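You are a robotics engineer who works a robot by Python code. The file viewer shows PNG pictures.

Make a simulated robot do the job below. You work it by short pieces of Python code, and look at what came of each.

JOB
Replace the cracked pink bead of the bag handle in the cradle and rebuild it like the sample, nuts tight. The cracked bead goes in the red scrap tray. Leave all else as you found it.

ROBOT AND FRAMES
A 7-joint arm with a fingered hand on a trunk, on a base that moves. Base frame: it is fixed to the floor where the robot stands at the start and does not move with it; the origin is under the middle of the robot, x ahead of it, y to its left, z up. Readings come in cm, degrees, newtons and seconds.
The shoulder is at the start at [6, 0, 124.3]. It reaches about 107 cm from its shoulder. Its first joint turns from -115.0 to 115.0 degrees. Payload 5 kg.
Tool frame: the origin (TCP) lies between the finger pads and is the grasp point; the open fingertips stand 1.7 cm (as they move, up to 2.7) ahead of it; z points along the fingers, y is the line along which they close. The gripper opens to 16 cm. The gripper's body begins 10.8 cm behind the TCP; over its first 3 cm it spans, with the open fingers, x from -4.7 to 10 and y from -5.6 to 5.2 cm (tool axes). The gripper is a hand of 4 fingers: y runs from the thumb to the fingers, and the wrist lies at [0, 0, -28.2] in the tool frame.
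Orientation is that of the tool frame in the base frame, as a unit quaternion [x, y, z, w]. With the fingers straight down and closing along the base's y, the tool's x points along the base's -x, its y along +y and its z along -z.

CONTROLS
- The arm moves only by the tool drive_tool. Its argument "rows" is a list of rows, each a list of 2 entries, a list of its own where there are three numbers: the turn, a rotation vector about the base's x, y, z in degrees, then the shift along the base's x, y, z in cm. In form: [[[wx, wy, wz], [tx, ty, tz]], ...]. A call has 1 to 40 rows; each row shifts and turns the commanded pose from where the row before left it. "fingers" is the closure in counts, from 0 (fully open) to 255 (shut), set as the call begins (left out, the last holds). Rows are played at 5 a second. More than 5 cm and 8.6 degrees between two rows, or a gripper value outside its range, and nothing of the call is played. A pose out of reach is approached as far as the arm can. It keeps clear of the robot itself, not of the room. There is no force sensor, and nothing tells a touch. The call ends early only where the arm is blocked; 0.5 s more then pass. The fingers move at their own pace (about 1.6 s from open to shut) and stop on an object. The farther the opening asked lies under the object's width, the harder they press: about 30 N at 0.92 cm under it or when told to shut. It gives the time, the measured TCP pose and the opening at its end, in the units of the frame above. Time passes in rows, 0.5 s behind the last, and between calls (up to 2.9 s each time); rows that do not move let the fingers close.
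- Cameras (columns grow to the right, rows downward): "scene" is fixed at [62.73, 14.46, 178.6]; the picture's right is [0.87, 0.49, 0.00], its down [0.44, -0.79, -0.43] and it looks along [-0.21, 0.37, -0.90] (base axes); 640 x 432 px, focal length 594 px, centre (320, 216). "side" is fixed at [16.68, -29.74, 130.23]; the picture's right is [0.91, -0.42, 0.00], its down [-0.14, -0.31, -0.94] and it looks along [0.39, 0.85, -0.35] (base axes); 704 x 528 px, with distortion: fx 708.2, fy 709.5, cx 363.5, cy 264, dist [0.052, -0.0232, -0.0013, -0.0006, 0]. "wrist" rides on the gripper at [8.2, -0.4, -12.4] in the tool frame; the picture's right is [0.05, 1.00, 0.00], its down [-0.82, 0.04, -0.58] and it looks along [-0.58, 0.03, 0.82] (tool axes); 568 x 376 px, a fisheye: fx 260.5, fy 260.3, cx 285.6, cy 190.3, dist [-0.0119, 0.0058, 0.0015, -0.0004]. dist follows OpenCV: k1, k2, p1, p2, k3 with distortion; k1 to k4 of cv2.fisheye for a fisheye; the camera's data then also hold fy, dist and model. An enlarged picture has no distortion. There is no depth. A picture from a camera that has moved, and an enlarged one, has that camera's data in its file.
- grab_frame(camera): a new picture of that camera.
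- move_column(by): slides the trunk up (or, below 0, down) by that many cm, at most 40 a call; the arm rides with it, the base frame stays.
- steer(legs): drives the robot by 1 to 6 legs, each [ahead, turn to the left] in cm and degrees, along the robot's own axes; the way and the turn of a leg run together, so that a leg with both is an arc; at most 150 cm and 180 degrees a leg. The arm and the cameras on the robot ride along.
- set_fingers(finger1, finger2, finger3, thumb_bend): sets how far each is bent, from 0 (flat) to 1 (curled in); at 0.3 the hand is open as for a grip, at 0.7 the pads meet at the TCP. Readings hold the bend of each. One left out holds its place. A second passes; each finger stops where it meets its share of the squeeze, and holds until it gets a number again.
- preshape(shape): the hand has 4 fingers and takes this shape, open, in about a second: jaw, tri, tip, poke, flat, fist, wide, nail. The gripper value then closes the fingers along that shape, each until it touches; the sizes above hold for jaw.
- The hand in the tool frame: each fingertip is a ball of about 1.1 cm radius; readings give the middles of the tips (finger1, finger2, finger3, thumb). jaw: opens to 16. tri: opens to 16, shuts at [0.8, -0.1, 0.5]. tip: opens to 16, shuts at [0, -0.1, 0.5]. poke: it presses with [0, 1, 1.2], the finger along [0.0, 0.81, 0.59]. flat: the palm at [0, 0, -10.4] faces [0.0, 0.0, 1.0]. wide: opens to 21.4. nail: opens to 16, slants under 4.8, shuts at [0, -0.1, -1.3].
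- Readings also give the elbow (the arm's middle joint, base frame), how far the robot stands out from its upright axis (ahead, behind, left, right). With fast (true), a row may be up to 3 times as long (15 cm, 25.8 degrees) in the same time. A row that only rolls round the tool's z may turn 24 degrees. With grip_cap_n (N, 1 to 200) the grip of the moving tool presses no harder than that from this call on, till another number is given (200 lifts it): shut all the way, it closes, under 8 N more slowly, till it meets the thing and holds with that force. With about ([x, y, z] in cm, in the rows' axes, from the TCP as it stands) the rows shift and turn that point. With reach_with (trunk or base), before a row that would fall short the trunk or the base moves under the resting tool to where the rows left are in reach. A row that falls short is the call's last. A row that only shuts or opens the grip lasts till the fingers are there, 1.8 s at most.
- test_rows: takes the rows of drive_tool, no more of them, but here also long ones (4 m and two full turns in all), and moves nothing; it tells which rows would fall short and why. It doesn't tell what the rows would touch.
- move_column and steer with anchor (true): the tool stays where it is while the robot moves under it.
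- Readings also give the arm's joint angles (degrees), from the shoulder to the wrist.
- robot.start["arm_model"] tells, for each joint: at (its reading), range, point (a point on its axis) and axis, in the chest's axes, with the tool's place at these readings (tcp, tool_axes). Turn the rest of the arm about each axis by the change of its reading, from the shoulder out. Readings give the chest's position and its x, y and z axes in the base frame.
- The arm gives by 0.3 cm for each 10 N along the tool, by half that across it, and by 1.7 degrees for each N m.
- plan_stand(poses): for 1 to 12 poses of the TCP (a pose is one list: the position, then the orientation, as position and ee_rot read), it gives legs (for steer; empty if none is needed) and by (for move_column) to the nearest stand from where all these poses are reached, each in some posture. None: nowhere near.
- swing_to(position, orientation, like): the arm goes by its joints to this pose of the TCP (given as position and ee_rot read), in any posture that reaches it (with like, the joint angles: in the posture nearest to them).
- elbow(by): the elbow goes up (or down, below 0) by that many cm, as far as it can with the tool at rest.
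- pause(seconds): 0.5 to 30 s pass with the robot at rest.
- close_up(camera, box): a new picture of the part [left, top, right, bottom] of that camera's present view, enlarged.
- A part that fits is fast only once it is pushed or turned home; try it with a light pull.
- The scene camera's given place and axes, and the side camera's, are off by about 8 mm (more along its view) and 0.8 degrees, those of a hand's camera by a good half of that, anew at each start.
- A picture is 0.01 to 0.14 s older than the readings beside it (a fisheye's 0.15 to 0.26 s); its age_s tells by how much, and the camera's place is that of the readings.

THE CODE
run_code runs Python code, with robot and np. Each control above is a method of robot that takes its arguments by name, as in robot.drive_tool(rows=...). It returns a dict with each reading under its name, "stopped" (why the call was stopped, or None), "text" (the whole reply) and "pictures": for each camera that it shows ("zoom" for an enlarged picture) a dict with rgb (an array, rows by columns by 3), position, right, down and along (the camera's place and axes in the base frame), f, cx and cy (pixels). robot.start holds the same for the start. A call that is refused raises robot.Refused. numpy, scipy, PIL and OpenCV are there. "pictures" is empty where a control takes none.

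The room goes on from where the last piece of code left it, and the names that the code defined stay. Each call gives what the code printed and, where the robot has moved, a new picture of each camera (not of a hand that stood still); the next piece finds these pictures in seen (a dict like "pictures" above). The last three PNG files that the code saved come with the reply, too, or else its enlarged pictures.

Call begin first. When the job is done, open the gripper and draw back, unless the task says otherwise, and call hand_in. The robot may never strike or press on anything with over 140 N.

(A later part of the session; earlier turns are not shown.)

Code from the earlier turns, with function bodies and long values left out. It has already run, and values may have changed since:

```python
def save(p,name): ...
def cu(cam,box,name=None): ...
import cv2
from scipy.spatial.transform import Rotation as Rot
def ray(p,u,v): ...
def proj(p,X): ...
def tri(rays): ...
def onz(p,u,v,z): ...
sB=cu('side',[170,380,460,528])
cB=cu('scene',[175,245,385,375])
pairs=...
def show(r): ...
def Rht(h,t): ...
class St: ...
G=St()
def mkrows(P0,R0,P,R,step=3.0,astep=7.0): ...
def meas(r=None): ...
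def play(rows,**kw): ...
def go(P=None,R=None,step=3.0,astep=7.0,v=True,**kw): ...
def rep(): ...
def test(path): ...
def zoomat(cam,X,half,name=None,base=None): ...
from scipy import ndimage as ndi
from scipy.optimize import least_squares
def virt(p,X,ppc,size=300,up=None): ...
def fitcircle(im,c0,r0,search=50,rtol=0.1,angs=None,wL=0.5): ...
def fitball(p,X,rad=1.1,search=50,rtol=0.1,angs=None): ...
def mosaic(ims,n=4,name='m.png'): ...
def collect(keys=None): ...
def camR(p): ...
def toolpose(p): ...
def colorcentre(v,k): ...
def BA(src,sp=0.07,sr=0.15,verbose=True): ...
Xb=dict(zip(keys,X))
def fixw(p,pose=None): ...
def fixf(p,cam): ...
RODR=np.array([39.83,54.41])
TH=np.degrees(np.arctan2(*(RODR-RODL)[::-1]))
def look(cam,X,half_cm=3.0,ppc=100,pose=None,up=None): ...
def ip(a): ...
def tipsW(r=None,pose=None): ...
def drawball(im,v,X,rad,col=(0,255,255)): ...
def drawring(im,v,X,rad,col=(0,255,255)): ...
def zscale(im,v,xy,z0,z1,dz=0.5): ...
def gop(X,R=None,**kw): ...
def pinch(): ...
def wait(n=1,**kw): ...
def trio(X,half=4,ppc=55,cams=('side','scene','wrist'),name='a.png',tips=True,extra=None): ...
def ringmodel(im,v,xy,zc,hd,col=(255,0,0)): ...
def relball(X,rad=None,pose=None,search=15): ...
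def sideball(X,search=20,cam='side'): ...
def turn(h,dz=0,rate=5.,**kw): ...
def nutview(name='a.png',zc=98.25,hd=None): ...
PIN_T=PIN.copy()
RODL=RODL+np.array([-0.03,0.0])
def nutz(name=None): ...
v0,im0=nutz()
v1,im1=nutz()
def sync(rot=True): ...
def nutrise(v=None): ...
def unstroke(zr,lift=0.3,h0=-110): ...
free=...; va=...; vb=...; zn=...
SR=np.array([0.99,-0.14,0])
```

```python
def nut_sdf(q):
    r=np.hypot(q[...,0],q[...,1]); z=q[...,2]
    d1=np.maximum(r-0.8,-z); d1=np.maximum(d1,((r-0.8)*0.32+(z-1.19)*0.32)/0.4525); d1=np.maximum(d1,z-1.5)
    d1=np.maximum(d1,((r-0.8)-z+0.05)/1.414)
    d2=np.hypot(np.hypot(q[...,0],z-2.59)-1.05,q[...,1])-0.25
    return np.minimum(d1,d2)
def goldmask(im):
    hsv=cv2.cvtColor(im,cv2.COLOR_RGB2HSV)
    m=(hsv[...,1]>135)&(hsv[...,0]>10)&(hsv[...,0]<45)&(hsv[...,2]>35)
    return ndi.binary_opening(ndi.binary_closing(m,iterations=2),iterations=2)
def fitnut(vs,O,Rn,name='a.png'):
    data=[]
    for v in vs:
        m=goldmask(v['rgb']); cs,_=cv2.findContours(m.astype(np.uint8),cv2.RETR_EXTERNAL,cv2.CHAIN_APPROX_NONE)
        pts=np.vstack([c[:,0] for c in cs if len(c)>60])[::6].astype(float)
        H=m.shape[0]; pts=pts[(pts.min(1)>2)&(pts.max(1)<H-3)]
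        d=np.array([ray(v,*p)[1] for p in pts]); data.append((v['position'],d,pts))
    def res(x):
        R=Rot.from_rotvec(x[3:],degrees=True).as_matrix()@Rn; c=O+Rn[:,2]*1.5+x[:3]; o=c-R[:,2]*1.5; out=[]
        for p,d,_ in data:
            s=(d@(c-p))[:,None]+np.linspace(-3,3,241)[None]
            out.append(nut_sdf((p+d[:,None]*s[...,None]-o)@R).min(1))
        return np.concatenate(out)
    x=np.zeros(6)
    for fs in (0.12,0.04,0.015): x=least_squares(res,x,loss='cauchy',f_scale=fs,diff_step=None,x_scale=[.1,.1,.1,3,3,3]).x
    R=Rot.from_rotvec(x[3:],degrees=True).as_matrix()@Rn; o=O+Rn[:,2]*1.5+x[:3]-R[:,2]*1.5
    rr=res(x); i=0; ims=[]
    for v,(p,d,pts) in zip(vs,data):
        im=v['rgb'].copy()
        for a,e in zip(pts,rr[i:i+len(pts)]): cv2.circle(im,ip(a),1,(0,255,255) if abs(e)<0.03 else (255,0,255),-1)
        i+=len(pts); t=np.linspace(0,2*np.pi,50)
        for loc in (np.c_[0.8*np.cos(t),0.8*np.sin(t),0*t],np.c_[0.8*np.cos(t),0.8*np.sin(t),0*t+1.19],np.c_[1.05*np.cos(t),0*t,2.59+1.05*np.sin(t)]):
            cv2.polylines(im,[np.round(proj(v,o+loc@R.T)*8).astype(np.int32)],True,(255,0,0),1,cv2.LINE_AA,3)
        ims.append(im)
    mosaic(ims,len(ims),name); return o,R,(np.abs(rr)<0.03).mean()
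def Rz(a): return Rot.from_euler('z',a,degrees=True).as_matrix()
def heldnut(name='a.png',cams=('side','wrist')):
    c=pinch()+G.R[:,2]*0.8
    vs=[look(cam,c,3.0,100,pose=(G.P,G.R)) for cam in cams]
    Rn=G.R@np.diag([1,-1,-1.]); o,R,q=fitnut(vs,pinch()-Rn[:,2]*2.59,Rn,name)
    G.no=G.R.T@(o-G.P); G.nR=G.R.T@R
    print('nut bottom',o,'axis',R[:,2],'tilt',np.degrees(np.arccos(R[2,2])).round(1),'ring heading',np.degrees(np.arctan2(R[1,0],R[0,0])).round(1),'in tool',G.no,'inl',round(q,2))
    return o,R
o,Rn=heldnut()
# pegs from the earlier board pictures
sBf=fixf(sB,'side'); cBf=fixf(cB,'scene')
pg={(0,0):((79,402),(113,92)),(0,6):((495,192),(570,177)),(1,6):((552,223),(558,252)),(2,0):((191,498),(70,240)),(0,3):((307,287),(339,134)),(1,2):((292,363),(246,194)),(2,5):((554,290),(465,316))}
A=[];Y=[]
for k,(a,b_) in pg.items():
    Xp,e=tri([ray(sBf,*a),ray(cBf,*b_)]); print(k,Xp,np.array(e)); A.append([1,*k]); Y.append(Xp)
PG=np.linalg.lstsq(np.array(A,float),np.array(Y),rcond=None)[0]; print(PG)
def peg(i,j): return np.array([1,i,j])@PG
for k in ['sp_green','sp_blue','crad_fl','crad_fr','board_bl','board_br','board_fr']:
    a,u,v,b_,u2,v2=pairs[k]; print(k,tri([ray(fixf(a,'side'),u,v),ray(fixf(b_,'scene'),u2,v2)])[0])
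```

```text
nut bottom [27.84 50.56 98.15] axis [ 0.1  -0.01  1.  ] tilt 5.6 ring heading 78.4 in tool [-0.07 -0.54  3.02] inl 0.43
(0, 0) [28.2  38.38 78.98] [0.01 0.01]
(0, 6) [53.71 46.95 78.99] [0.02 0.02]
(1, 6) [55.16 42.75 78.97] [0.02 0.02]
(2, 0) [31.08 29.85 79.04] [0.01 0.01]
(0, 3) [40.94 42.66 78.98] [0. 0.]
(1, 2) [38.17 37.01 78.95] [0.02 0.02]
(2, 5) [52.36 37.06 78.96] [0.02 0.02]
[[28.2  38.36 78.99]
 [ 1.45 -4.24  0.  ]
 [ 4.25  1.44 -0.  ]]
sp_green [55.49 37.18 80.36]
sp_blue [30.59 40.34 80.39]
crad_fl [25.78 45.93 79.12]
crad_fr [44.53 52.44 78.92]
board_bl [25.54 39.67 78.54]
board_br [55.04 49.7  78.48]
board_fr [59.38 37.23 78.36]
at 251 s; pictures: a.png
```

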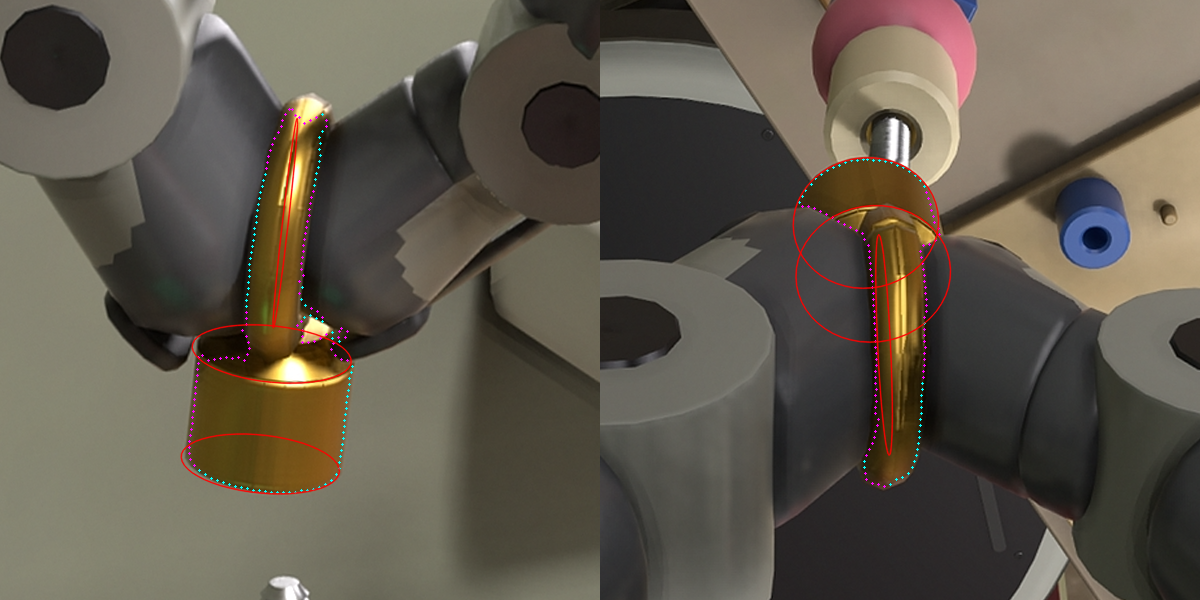

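```python
a=look('side',[65.7,45,79],9,38); b=look('scene',[65.7,45,79],9,38)
mosaic([a['rgb'],b['rgb']],2,'a.png'); TA,TB=a,b
```

```text
at 251 s; pictures: a.png
```

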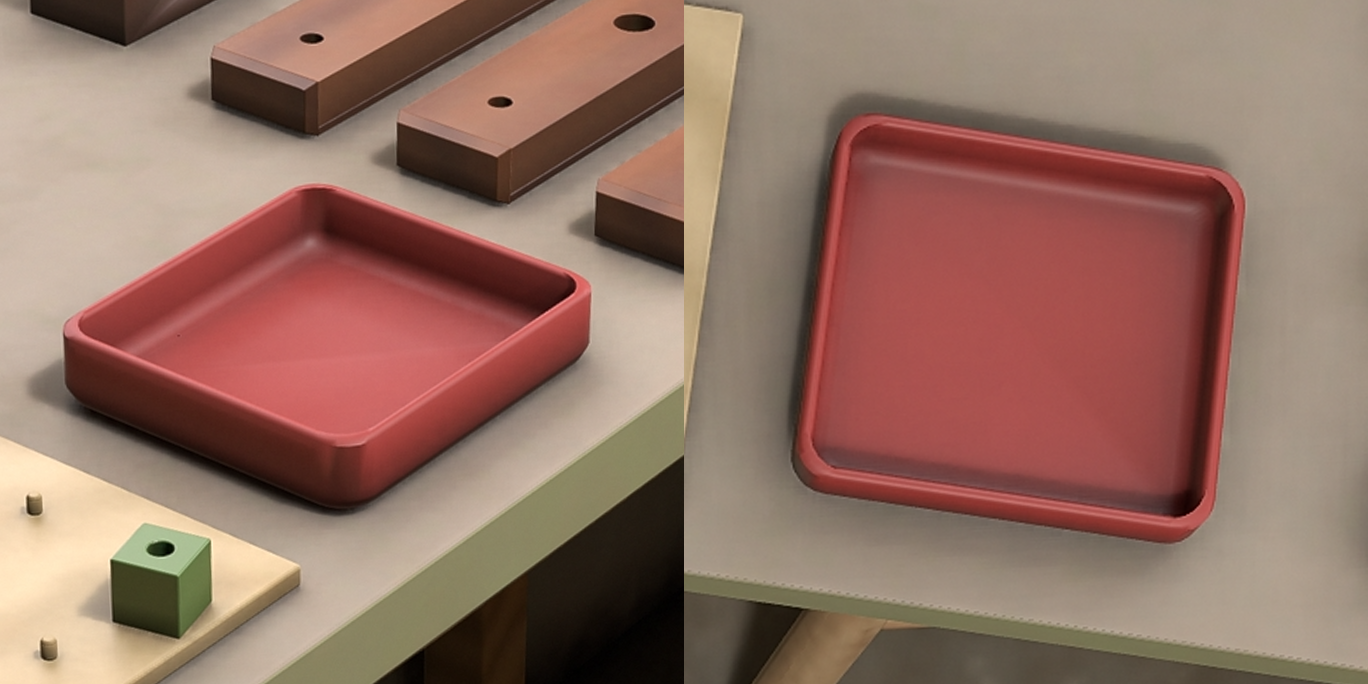

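```python
TC=[]
for (a,b) in [((71,325),(850,123)),((311,187),(1233,180)),((586,282),(1200,516)),((347,441),(806,464))]:
    Xc,e=tri([ray(TA,*a),ray(TB,b[0]-684,b[1])]); TC.append(Xc); print(Xc,np.array(e))
TC=np.array(TC); TRAY=TC.mean(0); print(TRAY)
print('table edge',tri([ray(TA,560,462),ray(TB,300,616)]), 'board corner top/bottom',tri([ray(TA,299,567),ray(cBf,578,378)])[0], onz(TA,299,585,77.95))
ZB=78.58; ZT=78.0
RHO=2.6; TILT=31
def Rx(a): return Rot.from_euler('x',a,degrees=True).as_matrix()
def Rg(h,t=TILT,rho=RHO): return Rht(h,t)@Rx(-rho)
def seg(a,b,r0,r1,n=6): return [[*(np.array(a)*(1-s)+np.array(b)*s),r0*(1-s)+r1*s] for s in np.linspace(0,1,n)]
HS=[]
for yt in (3.1,2.0):
    HS+=seg([0,yt,.58],[0,yt+1.7,-1.4],1.1,1.1,3)+[[x,yt+1.7,-1.4,1.15] for x in(-.5,.5)]+seg([0,yt+1.7,-1.4],[0,6,-5],1.2,1.4,4)
    HS+=seg([0,-yt-.2,.4],[0,-yt-1.2,-1.9],1.3,1.3,3)+[[x,-yt-1.2,-1.9,1.4] for x in(-.6,.6)]+seg([0,-yt-1.2,-1.9],[0,-6.5,-5],1.4,1.9,4)
n0=len(HS)
for x in(-3,3):
    HS+=seg([x,12.4,-1.5],[x,3.5,-10],1.15,1.4,10)+seg([x,11.0,-0.3],[x,7.5,-4.5],1.15,1.35,5)
HS+=[[x,y,-13.5,3.2] for x in(-2,2) for y in(-2.5,2.5)]+[[8.6,-0.4,-13.3,1.6]]
HS=np.array(HS)
def cylsd(Q,c,r,z0,z1):
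    dr=np.hypot(Q[:,0]-c[0],Q[:,1]-c[1])-r; dz=np.maximum(z0-Q[:,2],Q[:,2]-z1)
    return np.where((dr>0)&(dz>0),np.hypot(dr,dz),np.maximum(dr,dz))
OB={'cream':([42.46,35.63],1.05,ZB,ZB+1.78),'pink':([47.3,36.69],1.05,ZB,ZB+1.78),'green':([55.49,37.18],1.25,ZB,ZB+1.78),'blue':([30.59,40.34],0.85,ZB,ZB+1.78),'rodR':(RODR,1.3,ZT,99.6),'rodL':(RODL,1.3,ZT,97)}
rim=np.vstack([np.linspace(TC[i],TC[(i+1)%4],15) for i in range(4)])
def clear(X,R,extra={},skip=()):
    Q=np.array(X)+(HS[:,:3]-PIN_T)@R.T; out={}
    for k,o in {**OB,**extra}.items():
        if k not in skip: out[k]=(cylsd(Q,*o)-HS[:,3]).min()
    out['tray']=(np.linalg.norm(Q[:,None]-rim[None],axis=2)-HS[:,3:4]-0.3).min()
    e=np.array([np.cos(np.radians(TH)),np.sin(np.radians(TH))]); n=np.array([-e[1],e[0]])
    vv=(Q[n0:,:2]-peg(0,0)[:2])@n
    out['top']=np.where(vv>-11-0.6,Q[n0:,2]-HS[n0:,3]-ZB,np.where(vv>-12.8-1,Q[n0:,2]-HS[n0:,3]-ZT,9)).min()+0.6
    k=min(out,key=out.get); return out[k],k
for i in range(3):
    for j in range(7):
        print((i,j),[(h,round(float(clear([*peg(i,j)[:2],ZB+1.4],Rg(h))[0]),1),clear([*peg(i,j)[:2],ZB+1.4],Rg(h))[1]) for h in (45,55,65,75,85,95,110)])
print('nut',[(h,clear([*peg(0,6)[:2],ZB+2.6],Rht(h,0)@Rx(-5.6))) for h in (45,55,65,75,85,95,110)])
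print('pinkspare',[(h,clear([47.3,36.69,ZB+1.4],Rg(h),skip=['pink'])) for h in (35,45,55,65,75,85,95,110)])
```

```text
[59.06 47.75 80.27] [0.06 0.06]
[68.75 51.28 79.97] [0.04 0.04]
[71.76 42.54 80.1 ] [0.05 0.05]
[62.   39.09 80.18] [0. 0.]
[65.39 45.16 80.13]
table edge (array([67.89, 38.13, 78.08]), [np.float64(0.03938775642901206), np.float64(0.03938775642904532)]) board corner top/bottom [59.36 37.22 78.45] [59.36 37.19 77.95]
(0, 0) [(45, 0.4, 'top'), (55, 0.4, 'top'), (65, 0.4, 'top'), (75, 0.4, 'top'), (85, 0.2, 'blue'), (95, -0.5, 'cream'), (110, -0.9, 'blue')]
(0, 1) [(45, -1.1, 'blue'), (55, -1.4, 'blue'), (65, -1.7, 'blue'), (75, -1.7, 'blue'), (85, -1.7, 'blue'), (95, -1.4, 'blue'), (110, -0.9, 'blue')]
(0, 2) [(45, 0.4, 'top'), (55, 0.4, 'top'), (65, 0.2, 'blue'), (75, -0.5, 'pink'), (85, -1.8, 'pink'), (95, -0.6, 'pink'), (110, 0.4, 'top')]
(0, 3) [(45, 0.4, 'top'), (55, 0.4, 'top'), (65, -0.2, 'pink'), (75, -0.2, 'pink'), (85, 0.3, 'green'), (95, 0.4, 'top'), (110, 0.4, 'top')]
(0, 4) [(45, 0.4, 'top'), (55, 0.4, 'top'), (65, -0.6, 'green'), (75, -1.3, 'green'), (85, -0.1, 'green'), (95, 0.4, 'top'), (110, 0.4, 'top')]
(0, 5) [(45, -0.6, 'green'), (55, -1.1, 'green'), (65, -0.8, 'green'), (75, 0.3, 'green'), (85, -0.9, 'tray'), (95, -0.7, 'tray'), (110, -1.1, 'tray')]
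(0, 6) [(45, -0.2, 'green'), (55, 0.2, 'tray'), (65, -0.8, 'tray'), (75, -0.9, 'tray'), (85, 0.2, 'tray'), (95, 0.2, 'tray'), (110, -0.1, 'tray')]
(1, 0) [(45, 2.9, 'blue'), (55, 3.5, 'blue'), (65, 3.3, 'cream'), (75, 1.0, 'top'), (85, 1.0, 'top'), (95, 0.4, 'top'), (110, -0.9, 'cream')]
(1, 1) [(45, 0.4, 'blue'), (55, 0.8, 'blue'), (65, 1.2, 'blue'), (75, 1.0, 'top'), (85, 1.0, 'top'), (95, 0.4, 'top'), (110, -0.9, 'pink')]
(1, 2) [(45, 0.1, 'cream'), (55, -0.3, 'cream'), (65, -0.7, 'cream'), (75, -0.8, 'cream'), (85, -0.6, 'cream'), (95, -0.5, 'cream'), (110, -0.6, 'pink')]
(1, 3) [(45, -0.3, 'cream'), (55, 0.1, 'cream'), (65, -0.3, 'pink'), (75, -0.5, 'pink'), (85, -0.5, 'pink'), (95, -0.7, 'green'), (110, -0.5, 'green')]
(1, 4) [(45, -0.5, 'pink'), (55, -0.2, 'pink'), (65, 0.2, 'pink'), (75, 0.7, 'pink'), (85, -0.3, 'green'), (95, -0.9, 'green'), (110, -0.2, 'cream')]
(1, 5) [(45, 0.2, 'green'), (55, -0.0, 'green'), (65, 0.0, 'green'), (75, 0.0, 'green'), (85, 0.4, 'green'), (95, -0.8, 'tray'), (110, -1.1, 'tray')]
(1, 6) [(45, 0.4, 'green'), (55, 0.8, 'green'), (65, 1.1, 'tray'), (75, 1.0, 'top'), (85, 0.4, 'tray'), (95, -1.0, 'tray'), (110, 0.0, 'tray')]
(2, 0) [(45, 6.2, 'blue'), (55, 6.7, 'blue'), (65, 6.8, 'cream'), (75, 4.1, 'top'), (85, 3.3, 'cream'), (95, 1.8, 'cream'), (110, 1.0, 'top')]
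(2, 1) [(45, 4.5, 'blue'), (55, 5.1, 'blue'), (65, 5.0, 'cream'), (75, 4.1, 'top'), (85, 3.0, 'pink'), (95, 1.7, 'pink'), (110, 1.0, 'top')]
(2, 2) [(45, 2.2, 'cream'), (55, 2.1, 'cream'), (65, 1.7, 'cream'), (75, 1.4, 'cream'), (85, 1.0, 'cream'), (95, 0.5, 'cream'), (110, -0.3, 'cream')]
(2, 3) [(45, -1.7, 'cream'), (55, -1.7, 'cream'), (65, -1.6, 'cream'), (75, -1.2, 'cream'), (85, -0.9, 'cream'), (95, -0.5, 'cream'), (110, -0.6, 'pink')]
(2, 4) [(45, -1.5, 'pink'), (55, -1.4, 'pink'), (65, -1.2, 'pink'), (75, -1.0, 'pink'), (85, -0.7, 'pink'), (95, -0.5, 'pink'), (110, -0.2, 'pink')]
(2, 5) [(45, -0.0, 'green'), (55, -0.4, 'green'), (65, -0.8, 'green'), (75, -1.4, 'green'), (85, -1.4, 'green'), (95, -1.4, 'green'), (110, -1.4, 'green')]
(2, 6) [(45, 0.2, 'green'), (55, 0.1, 'green'), (65, -0.2, 'green'), (75, -0.4, 'green'), (85, -0.7, 'green'), (95, -1.0, 'green'), (110, -1.5, 'green')]
nut [(45, (np.float64(1.8782436809703176), 'tray')), (55, (np.float64(1.7230554420244724), 'tray')), (65, (np.float64(1.4634576218145223), 'tray')), (75, (np.float64(1.545710684064565), 'tray')), (85, (np.float64(1.3154293646704842), 'tray')), (95, (np.float64(1.156221402904584), 'tray')), (110, (np.float64(1.282278751033233), 'tray'))]
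pinkspare [(35, (np.float64(1.087024198180762), 'cream')), (45, (np.float64(0.562315106166825), 'cream')), (55, (np.float64(0.1468793615021169), 'cream')), (65, (np.float64(-0.1427115864133648), 'cream')), (75, (np.float64(-0.36068070508089856), 'cream')), (85, (np.float64(-0.7042308262530875), 'cream')), (95, (np.float64(-0.7544575063581023), 'cream')), (110, (np.float64(-0.5920715174161673), 'cream'))]
at 251 s; pictures: none, as the robot has not moved
```

```python
import itertools
cands=[((i,j),h) for i in range(3) for j in range(7) for h in (50,57,65,75,85,100) if (i,j)!=(0,6) and clear([*peg(i,j)[:2],ZB+1.4],Rg(h))[0]>0.35]
nutob={'nut':(peg(0,6)[:2],1.3,ZB,ZB+3.9)}
base={c:clear([*peg(*c[0])[:2],ZB+1.4],Rg(c[1]),nutob)[0] for c in cands}
pgs=sorted(set(c[0] for c in cands))
def pairc(c,p):
    Q=np.array([*peg(*c[0])[:2],ZB+1.4])+(HS[:,:3]-PIN_T)@Rg(c[1]).T
    return (cylsd(Q,peg(*p)[:2],1.15,ZB,ZB+1.78)-HS[:,3]).min()
PC={(c,p):pairc(c,p) for c in cands for p in pgs if p!=c[0]}
best=[]
def dfs(seq,m):
    if len(seq)==6: best.append((m,seq)); return
    for p in pgs:
        if p in [s[0] for s in seq]: continue
        opts=[(min([base[c]]+[PC[c,s[0]] for s in seq]+[0.8])-0.002*abs(c[1]-65),c) for c in cands if c[0]==p]
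        v,c=max(opts)
        if v>0.3: dfs(seq+[c],m+[round(float(v),2)])
dfs([],[]); best.sort(key=lambda a:(-min(a[0]),-sum(a[0])))
for b_ in best[:5]: print(b_)
NO=np.array([-0.07,-0.5,3.02])
Rnut=Rht(65,0)@Rx(-5.6)
go(G.P+[0,0,4.5],step=1.5)
def gonut(X,R=None,**kw):
    R=G.R if R is None else R
    return go(np.array(X,float)-R@NO,R,**kw)
gonut([*peg(0,6)[:2],102.5],Rnut,step=2.5)
gonut([*peg(0,6)[:2],80.2],Rnut,step=2.0); wait(2); print(sync())
o,Rn=heldnut('b.png')
vs=trio([*peg(0,6)[:2],80.0],cams=('side','wrist','scene'),half=2.6,ppc=90,tips=False,extra=lambda im,v,c:drawring(im,v,peg(0,6),0.19))
```

```text
([0.8, 0.78, 0.76, 0.76, 0.77, 0.76], [((1, 1), 65), ((1, 6), 75), ((2, 2), 85), ((2, 1), 65), ((1, 0), 50), ((2, 0), 65)])
([0.8, 0.76, 0.78, 0.76, 0.77, 0.76], [((1, 1), 65), ((2, 2), 85), ((1, 6), 75), ((2, 1), 65), ((1, 0), 50), ((2, 0), 65)])
([0.8, 0.76, 0.76, 0.77, 0.78, 0.76], [((1, 1), 65), ((2, 2), 85), ((2, 1), 65), ((1, 0), 50), ((1, 6), 75), ((2, 0), 65)])
([0.8, 0.76, 0.76, 0.77, 0.76, 0.78], [((1, 1), 65), ((2, 2), 85), ((2, 1), 65), ((1, 0), 50), ((2, 0), 65), ((1, 6), 75)])
([0.8, 0.76, 0.76, 0.78, 0.77, 0.76], [((1, 1), 65), ((2, 2), 85), ((2, 1), 65), ((1, 6), 75), ((1, 0), 50), ((2, 0), 65)])
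t 252.1 P [ 28.43  50.44 105.69] err [ 0.05 -0.04  0.01] rerr [-0.01 -0.04 -0.17] w 0.0 tips [-0.05, 0.51, 0.45] [-0.02, -1.16, 0.23] q [-16.2, 76.4, 76.9, 102.3, 126.9, -88.7, -24.0]
t 254.8 P [ 53.75  46.76 105.54] err [-0.18 -0.19 -0.01] rerr [-0.28 -0.15 -0.11] w 0.0 tips [-0.05, 0.51, 0.45] [-0.02, -1.16, 0.23] q [-9.8, 80.5, 73.9, 76.8, 126.0, -94.4, -41.5]
t 257.7 P [54.01 46.78 83.12] err [ 0.08 -0.17 -0.13] rerr [-0.05  0.13 -0.2 ] w 0.0 tips [-0.05, 0.51, 0.45] [-0.02, -1.16, 0.23] q [-15.6, 100.1, 66.7, 62.5, 107.9, -78.5, -50.3]
(array([ 0.11, -0.13, -0.1 ]), array([-0.03,  0.18, -0.25]))
nut bottom [53.78 46.87 80.08] axis [ 0.01 -0.    1.  ] tilt 0.5 ring heading 63.8 in tool [-0.06 -0.56  3.03] inl 0.48
at 258 s; pictures: scene, wrist, side, b.png, a.png
```

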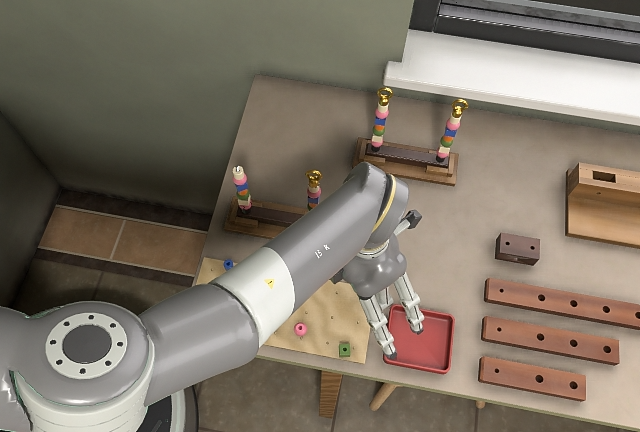

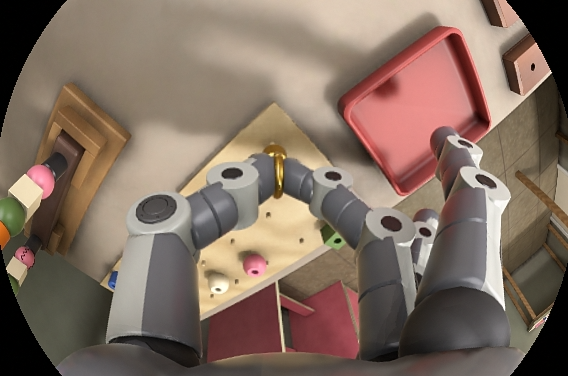

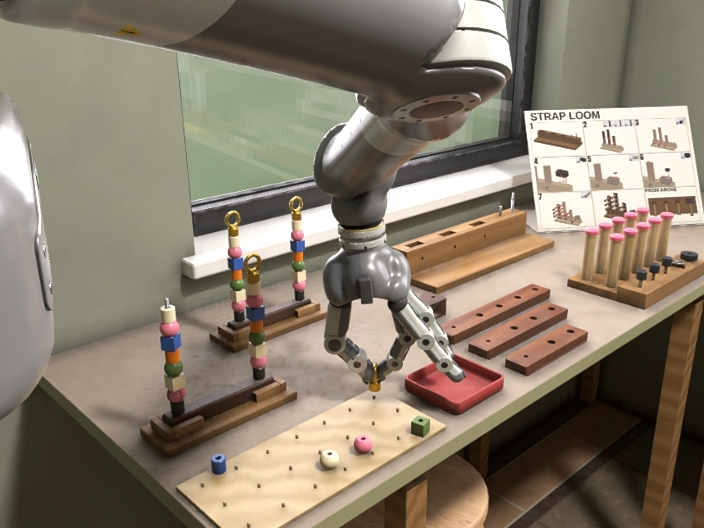

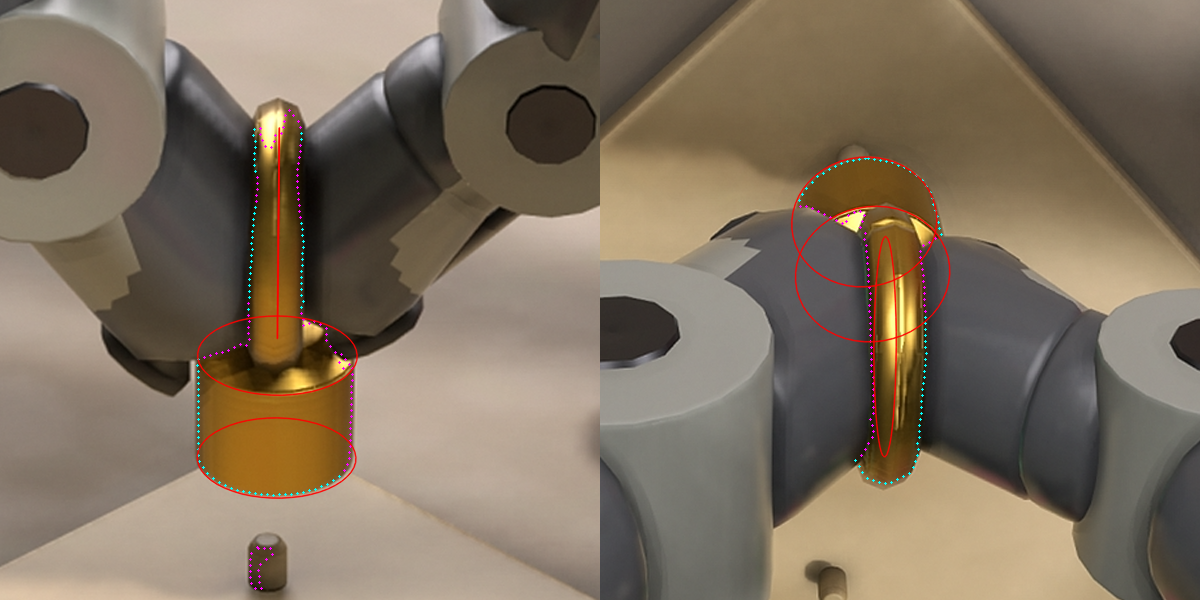

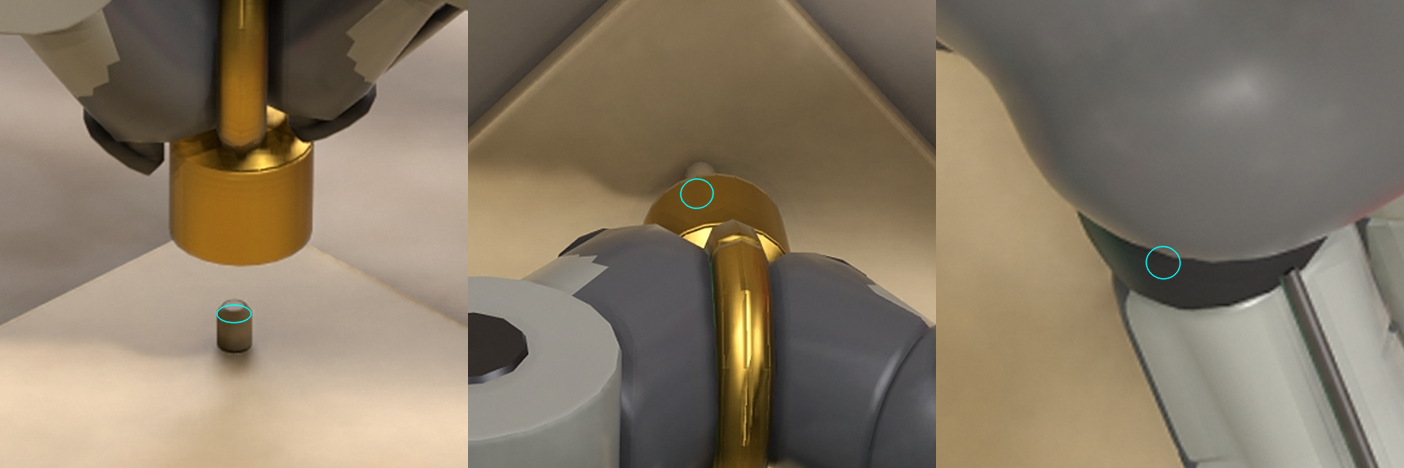

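```python
go(G.P+np.r_[peg(0,6)[:2]-o[:2],0]+[0,0,-0.6],step=0.3); wait(1)
va=look('side',[*peg(0,6)[:2],80],2.6,100)
go(G.P+[0,0,-0.85],step=0.2); wait(2); rep()
vb=look('side',[*peg(0,6)[:2],80],2.6,100); im=vb['rgb'].copy(); drawring(im,vb,[*peg(0,6)[:2],ZB-0.03],0.8)
mosaic([va['rgb'],im],2,'a.png')
o,Rn=heldnut('b.png')
```

```text
t 259.1 P [53.81 46.97 82.55] err [-0.17  0.05 -0.  ] rerr [-0.05  0.13 -0.2 ] w 0.0 tips [-0.05, 0.51, 0.45] [-0.02, -1.16, 0.23] q [-16.0, 100.6, 66.5, 62.0, 107.6, -78.0, -50.4]
t 260.8 P [53.81 47.12 81.73] err [-0.17  0.2   0.03] rerr [-0.05  0.13 -0.2 ] w 0.0 tips [-0.05, 0.51, 0.45] [-0.02, -1.16, 0.23] q [-16.5, 101.3, 66.3, 60.9, 107.3, -77.4, -51.0]
t 261.2 P [53.81 47.12 81.74] err [-0.17  0.2   0.04] rerr [-0.05  0.13 -0.2 ] w 0.0 tips [-0.05, 0.51, 0.45] [-0.02, -1.16, 0.23] q [-16.5, 101.3, 66.3, 60.9, 107.2, -77.4, -51.0]
nut bottom [53.63 47.07 78.7 ] axis [ 0.03 -0.02  1.  ] tilt 1.9 ring heading 62.2 in tool [-0.02 -0.67  2.95] inl 0.37
at 261 s; pictures: scene, wrist, side, a.png, b.png
```

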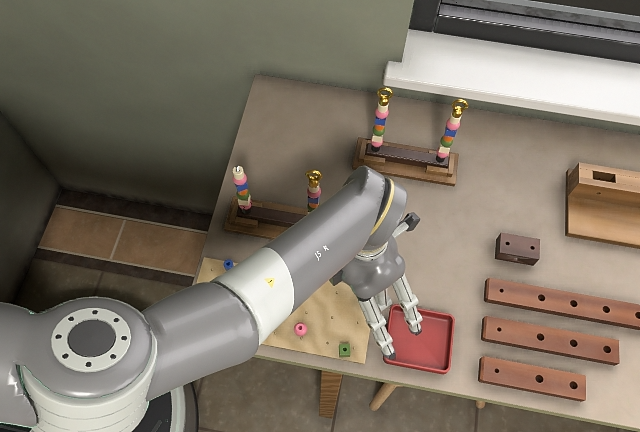

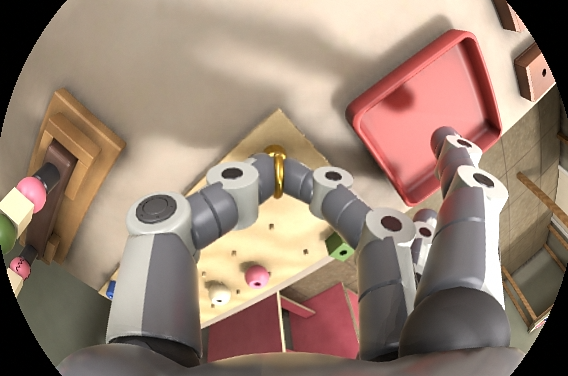

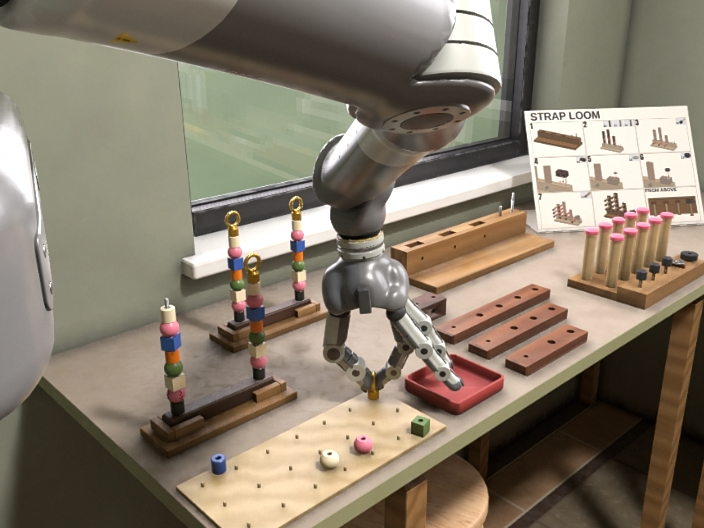

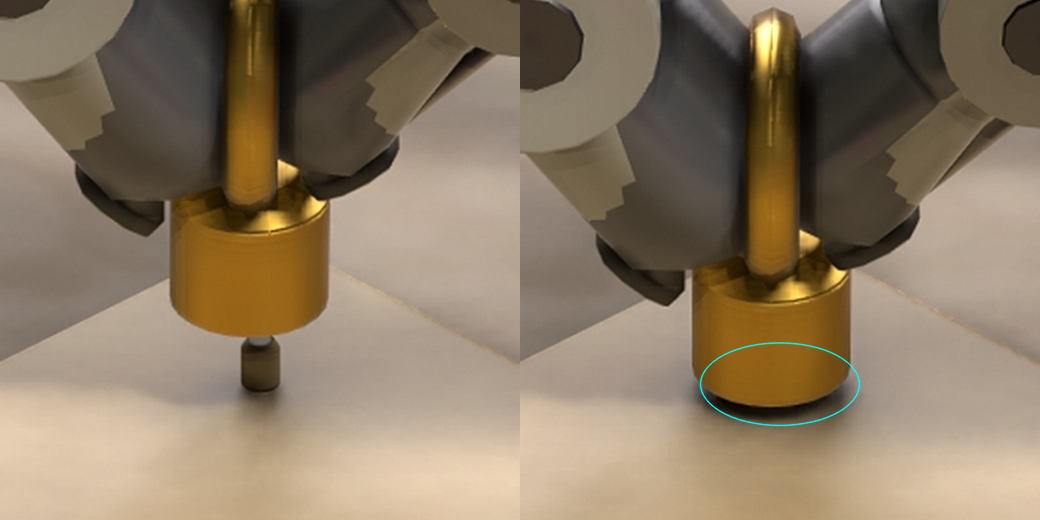

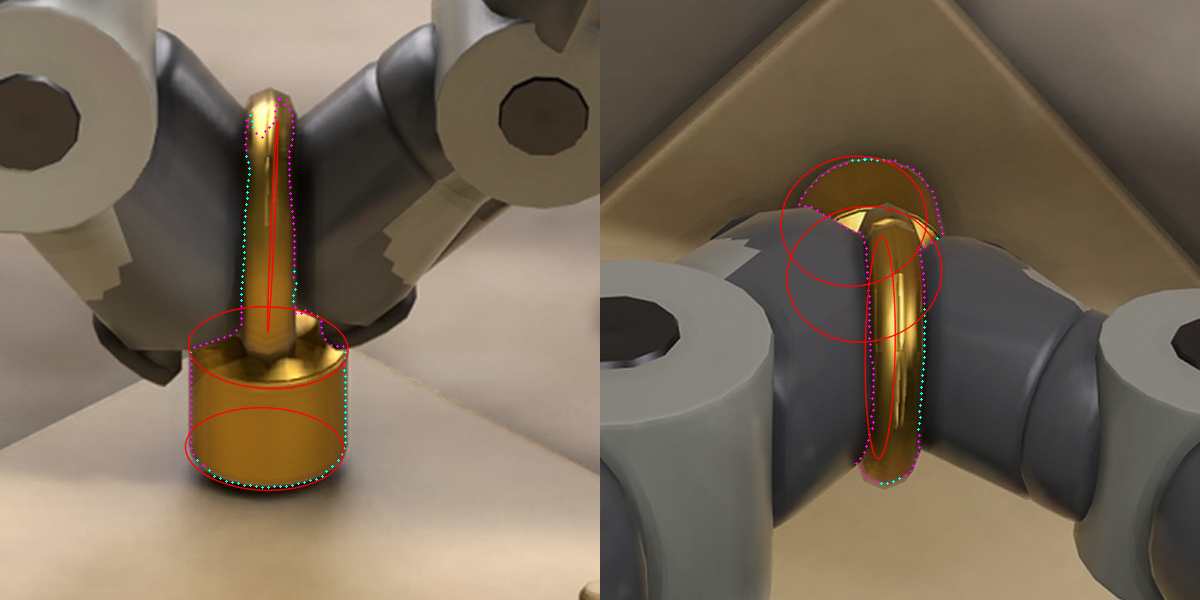

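```python
go(G.P+[0.05,-0.05,-0.12],step=0.1); wait(1)
wait(2,fingers=235); wait(2,fingers=190); rep()
va=look('side',[*peg(0,6)[:2],80.3],2.8,100)
go(G.P+[0,0,5],step=1.0); wait(1)
vb=look('side',[*peg(0,6)[:2],80.3],2.8,100); vc=look('wrist',[*peg(0,6)[:2],80.3],2.8,100)
mosaic([va['rgb'],vb['rgb'],vc['rgb']],3,'a.png')
print(G.r['elbow'])
```

```text
t 261.7 P [53.91 46.9  81.56] err [-0.12  0.03 -0.02] rerr [-0.05  0.13 -0.2 ] w 0.0 tips [-0.05, 0.51, 0.45] [-0.02, -1.16, 0.23] q [-16.3, 101.4, 66.2, 61.1, 107.1, -77.2, -51.0]
t 264.4 P [53.92 46.92 81.54] err [-0.11  0.05 -0.04] rerr [-0.05  0.13 -0.2 ] w 4.0 tips [-0.04, 3.17, 0.66] [-0.03, -3.29, 0.43] q [-16.4, 101.4, 66.2, 61.0, 107.1, -77.2, -51.0]
t 265.8 P [53.85 46.92 86.68] err [-0.18  0.05  0.1 ] rerr [-0.08 -0.03 -0.2 ] w 4.0 tips [-0.04, 3.17, 0.66] [-0.03, -3.29, 0.43] q [-14.1, 97.3, 68.0, 66.4, 109.5, -81.3, -47.9]
[41.8, 13.02, 129.93]
at 266 s; pictures: scene, wrist, side, a.png
```

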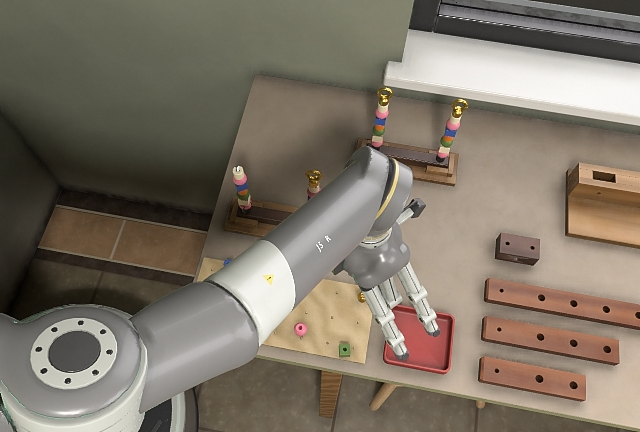

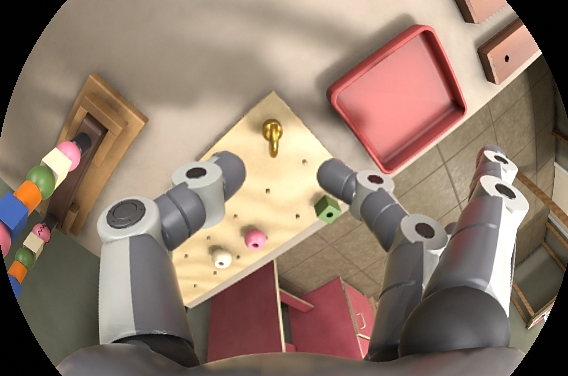

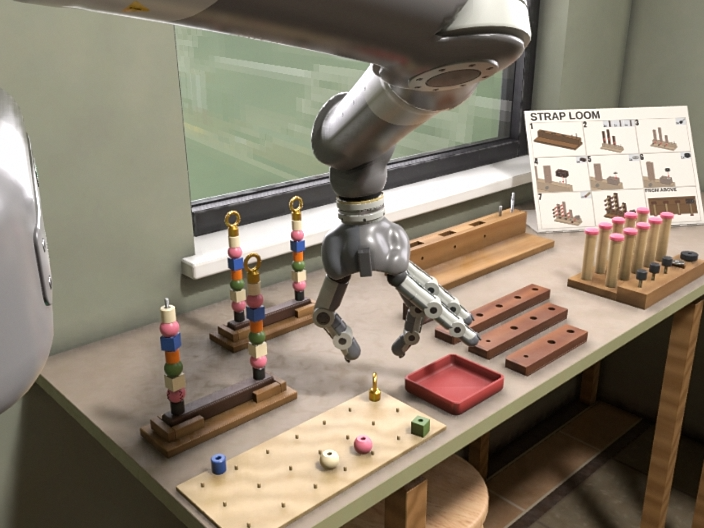

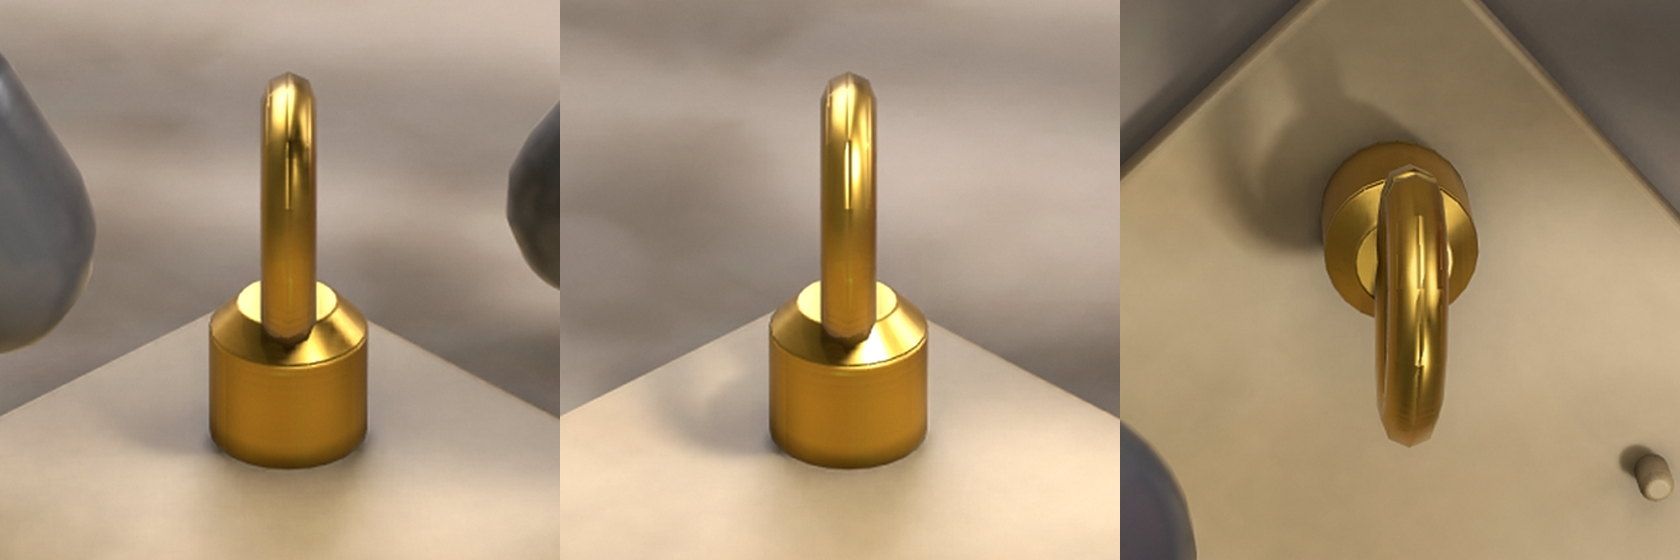

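```python
PIN=PIN_T
go(G.P+[0,0,22],step=3)
go([46,34,109],Rht(65,0),step=3)
G.r=robot.elbow(by=25); rep(); print(G.r['elbow'])
go([42,34,107],Rg(65)); print(G.r['elbow'])
```

```text
t 268.2 P [ 53.98  47.02 108.53] err [-0.05  0.15 -0.05] rerr [ 0.01  0.03 -0.2 ] w 4.03 tips [-0.04, 3.17, 0.66] [-0.03, -3.29, 0.43] q [-9.6, 78.0, 75.3, 76.3, 129.5, -96.8, -41.6]
t 269.9 P [ 45.95  34.06 109.02] err [-0.05  0.06  0.02] rerr [ 0.1   0.06 -0.16] w 4.03 tips [-0.04, 3.17, 0.66] [-0.03, -3.29, 0.43] q [12.6, 73.5, 79.5, 107.7, 129.4, -89.8, -36.5]
t 272.0 P [ 45.95  34.17 109.05] err [-0.05  0.17  0.05] rerr [ 0.04  0.16 -0.16] w 4.03 tips [-0.04, 3.17, 0.66] [-0.03, -3.29, 0.43] q [-13.0, 40.0, 34.6, 107.4, 160.8, -49.9, -75.9]
[32.29, 8.51, 163.95]
t 273.7 P [ 41.97  34.09 106.93] err [-0.03  0.09 -0.07] rerr [-0.41  0.19 -0.04] w 4.03 tips [-0.04, 3.17, 0.66] [-0.03, -3.29, 0.43] q [-37.3, 28.8, -0.3, 136.5, 134.2, 20.9, -80.4]
[23.5, 13.43, 168.44]
at 274 s; pictures: scene, wrist, side
```

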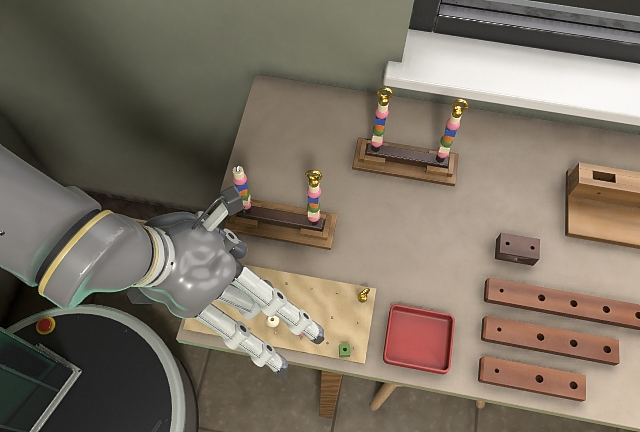

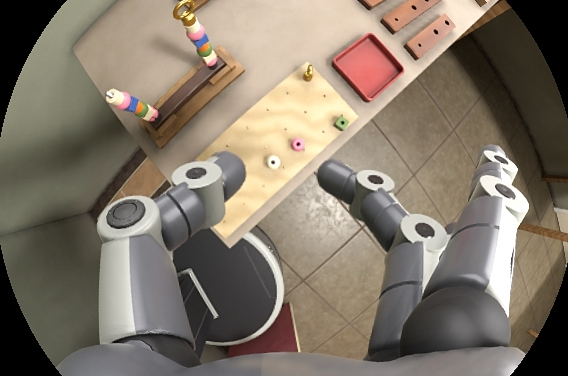

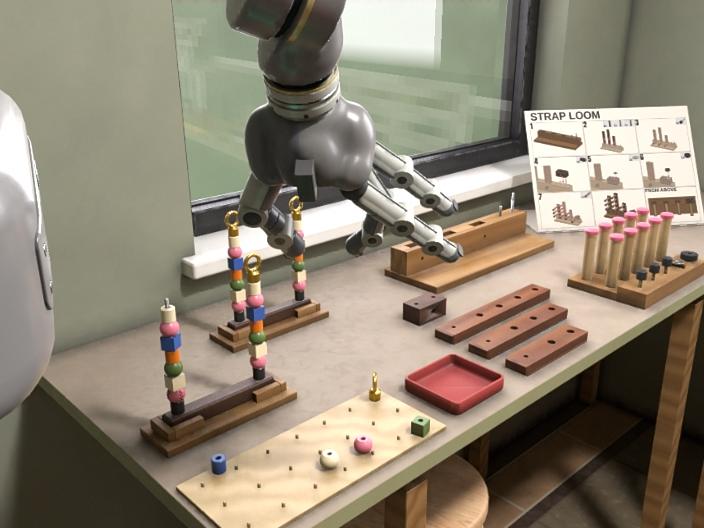

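```python
for h in (45,55,65,70,75,80):
    print(h,[tuple(map(lambda x: round(float(x),1) if not isinstance(x,str) else x,clear([*RODL,z],Rg(h),skip=['rodL']))) for z in (95,90,86,84.3)])
Q=np.array([*RODL,84.3])+(HS[:,:3]-PIN_T)@Rg(65).T; d=cylsd(Q,RODL,0.25,84,96.9)-HS[:,3]; print('rod vs hand',np.sort(d)[:6],d[-5:])
gop([*RODL,106],Rg(65)); gop([*RODL,99.5],step=1.5); wait(2); print(sync())
ZTIP=96.88
def top(X,half=2.2,ppc=150):
    return look('wrist',X,half,ppc,pose=(G.P,G.R))
v=top([*RODL,ZTIP]); im=v['rgb'].copy(); drawring(im,v,[*RODL,ZTIP],0.15); drawring(im,v,[*RODL,95.72],0.85)
v2=look('side',[*RODL,97],4.4,75); mosaic([im,v2['rgb']],2,'a.png'); print(v['position'])
```

```text
45 [(8.2, 'rodR'), (8.2, 'rodR'), (4.5, 'blue'), (3.0, 'blue')]
55 [(6.4, 'rodR'), (6.4, 'rodR'), (5.4, 'blue'), (4.1, 'blue')]
65 [(4.5, 'rodR'), (4.5, 'rodR'), (4.5, 'rodR'), (4.5, 'rodR')]
70 [(3.5, 'rodR'), (3.5, 'rodR'), (3.5, 'rodR'), (3.5, 'rodR')]
75 [(2.5, 'rodR'), (2.5, 'rodR'), (2.5, 'rodR'), (2.5, 'rodR')]
80 [(1.6, 'rodR'), (1.6, 'rodR'), (1.6, 'rodR'), (1.6, 'rodR')]
rod vs hand [0.62 0.68 1.24 1.54 1.69 1.72] [5.94 5.72 2.81 2.44 2.12]
t 275.8 P [ 27.83  50.38 106.36] err [-0.16  0.16 -0.07] rerr [-0.55  0.27 -0.21] w 4.03 tips [-0.04, 3.17, 0.66] [-0.03, -3.29, 0.43] q [-92.1, 35.7, -25.3, 128.5, 145.6, 15.5, -51.5]
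t 277.1 P [ 27.82  50.42 100.04] err [-0.17  0.2   0.11] rerr [-0.56  0.22 -0.05] w 4.03 tips [-0.04, 3.17, 0.66] [-0.03, -3.29, 0.43] q [-94.1, 47.0, -27.1, 126.0, 147.3, 25.1, -53.4]
(array([-0.13,  0.11,  0.13]), array([-0.43,  0.3 ,  0.01]))
[ 27.31  51.13 114.49]
at 278 s; pictures: scene, wrist, side, a.png
```

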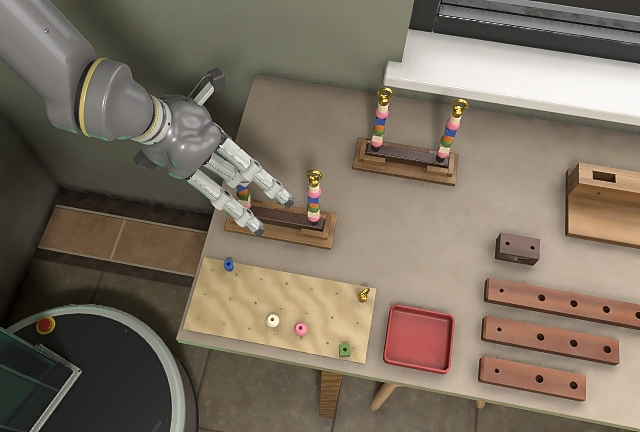

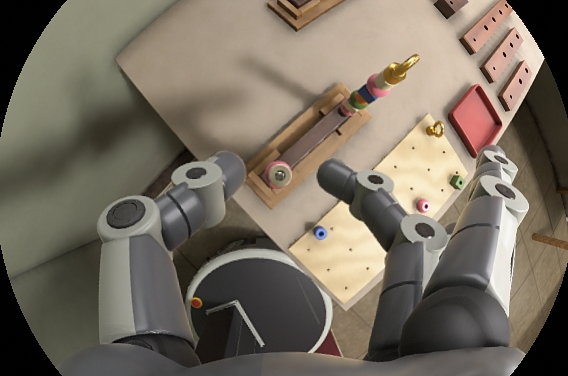

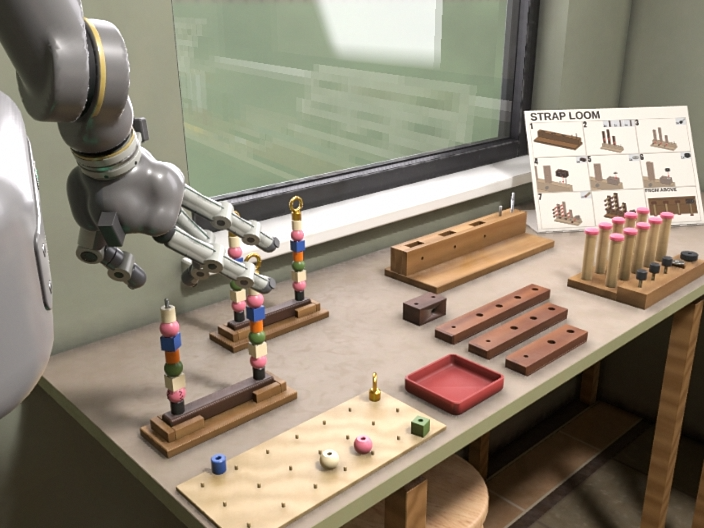

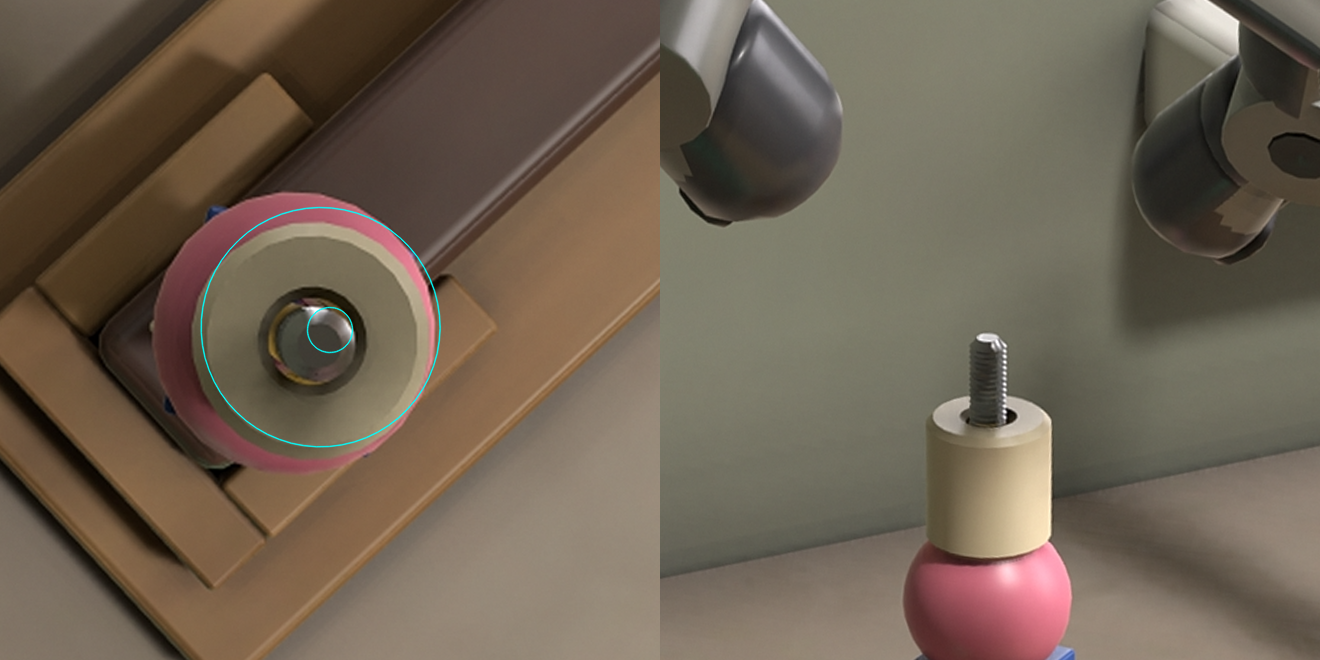

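```python
def circ(X,r,search=0.3,cam='wrist',v=None,ppc=130,rtol=0.05,wL=1.0,angs=None):
    """centre of a level circle of radius r near X (z known), in the tracked frame"""
    v=v or look(cam,X,2.0,ppc,pose=(G.P,G.R))
    D=np.linalg.norm(np.array(X)-v['position'])
    x,q,pts=fitcircle(v['rgb'],proj(v,X),v['f']*r/D,int(search*ppc),rtol,angs,wL)
    im=v['rgb'].copy()
    for a in pts: cv2.circle(im,ip(a),1,(0,255,255),-1)
    return onz(v,x[0],x[1],X[2]),x[2]*D/v['f'],q,im,v
BH=1.783
ZTOP=95.72
print(G.r['elbow'])
gop([*RODL,ZTOP-BH+1.4],Rg(65),step=0.7); wait(2)
c,rr,q,im,v=circ([*RODL,ZTOP],0.375); print(c,rr,q)
gop([*c[:2],ZTOP-BH+1.4]); wait(1)
c,rr,q,im,v=circ([*RODL,ZTOP],0.375); print(c,rr,q,'pinch',pinch())
s0=sideball(Xb['greenL'])
wait(1,fingers=215); wait(4,fingers=255,grip_cap_n=6); rep(); print(G.r['fingertips'],G.r['bend'])
print(s0,sideball(Xb['greenL']),sideball(Xb['pinkL']))
vs=trio([*RODL,95.2],cams=('side','wrist'),half=3.6,ppc=90)
```

```text
[5.29, 30.61, 159.99]
t 279.5 P [28.01 50.21 95.82] err [ 0.02 -0.01  0.05] rerr [ 0.18  0.13 -0.01] w 4.03 tips [-0.04, 3.17, 0.66] [-0.03, -3.29, 0.43] q [-95.3, 54.5, -27.9, 124.3, 149.1, 31.7, -54.9]
[28.05 50.46 95.72] 0.38528428669091713 1.0
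t 280.3 P [27.98 50.24 95.8 ] err [0.03 0.01 0.03] rerr [ 0.18  0.13 -0.01] w 4.03 tips [-0.04, 3.17, 0.66] [-0.03, -3.29, 0.43] q [-95.3, 54.5, -27.9, 124.2, 149.2, 31.6, -54.9]
[28.01 50.47 95.72] 0.38553926706241864 1.0 pinch [28.05 50.46 95.34]
t 283.8 P [27.98 50.24 95.79] err [0.03 0.01 0.02] rerr [ 0.09  0.07 -0.04] w 1.25 tips [0.0, 1.65, 0.59] [0.01, -1.86, 0.5] q [-95.3, 54.5, -27.9, 124.2, 149.2, 31.6, -54.9]
[[3.01, 10.32, 0.11], [0.0, 1.65, 0.59], [-3.06, 10.23, 0.06], [0.01, -1.86, 0.5]] [0.2, 0.67, 0.2, 0.67]
[-0.06 -0.04  0.58] [-0.06 -0.03  0.59] [-0.06  0.08  0.66]
at 284 s; pictures: scene, wrist, side, a.png
```

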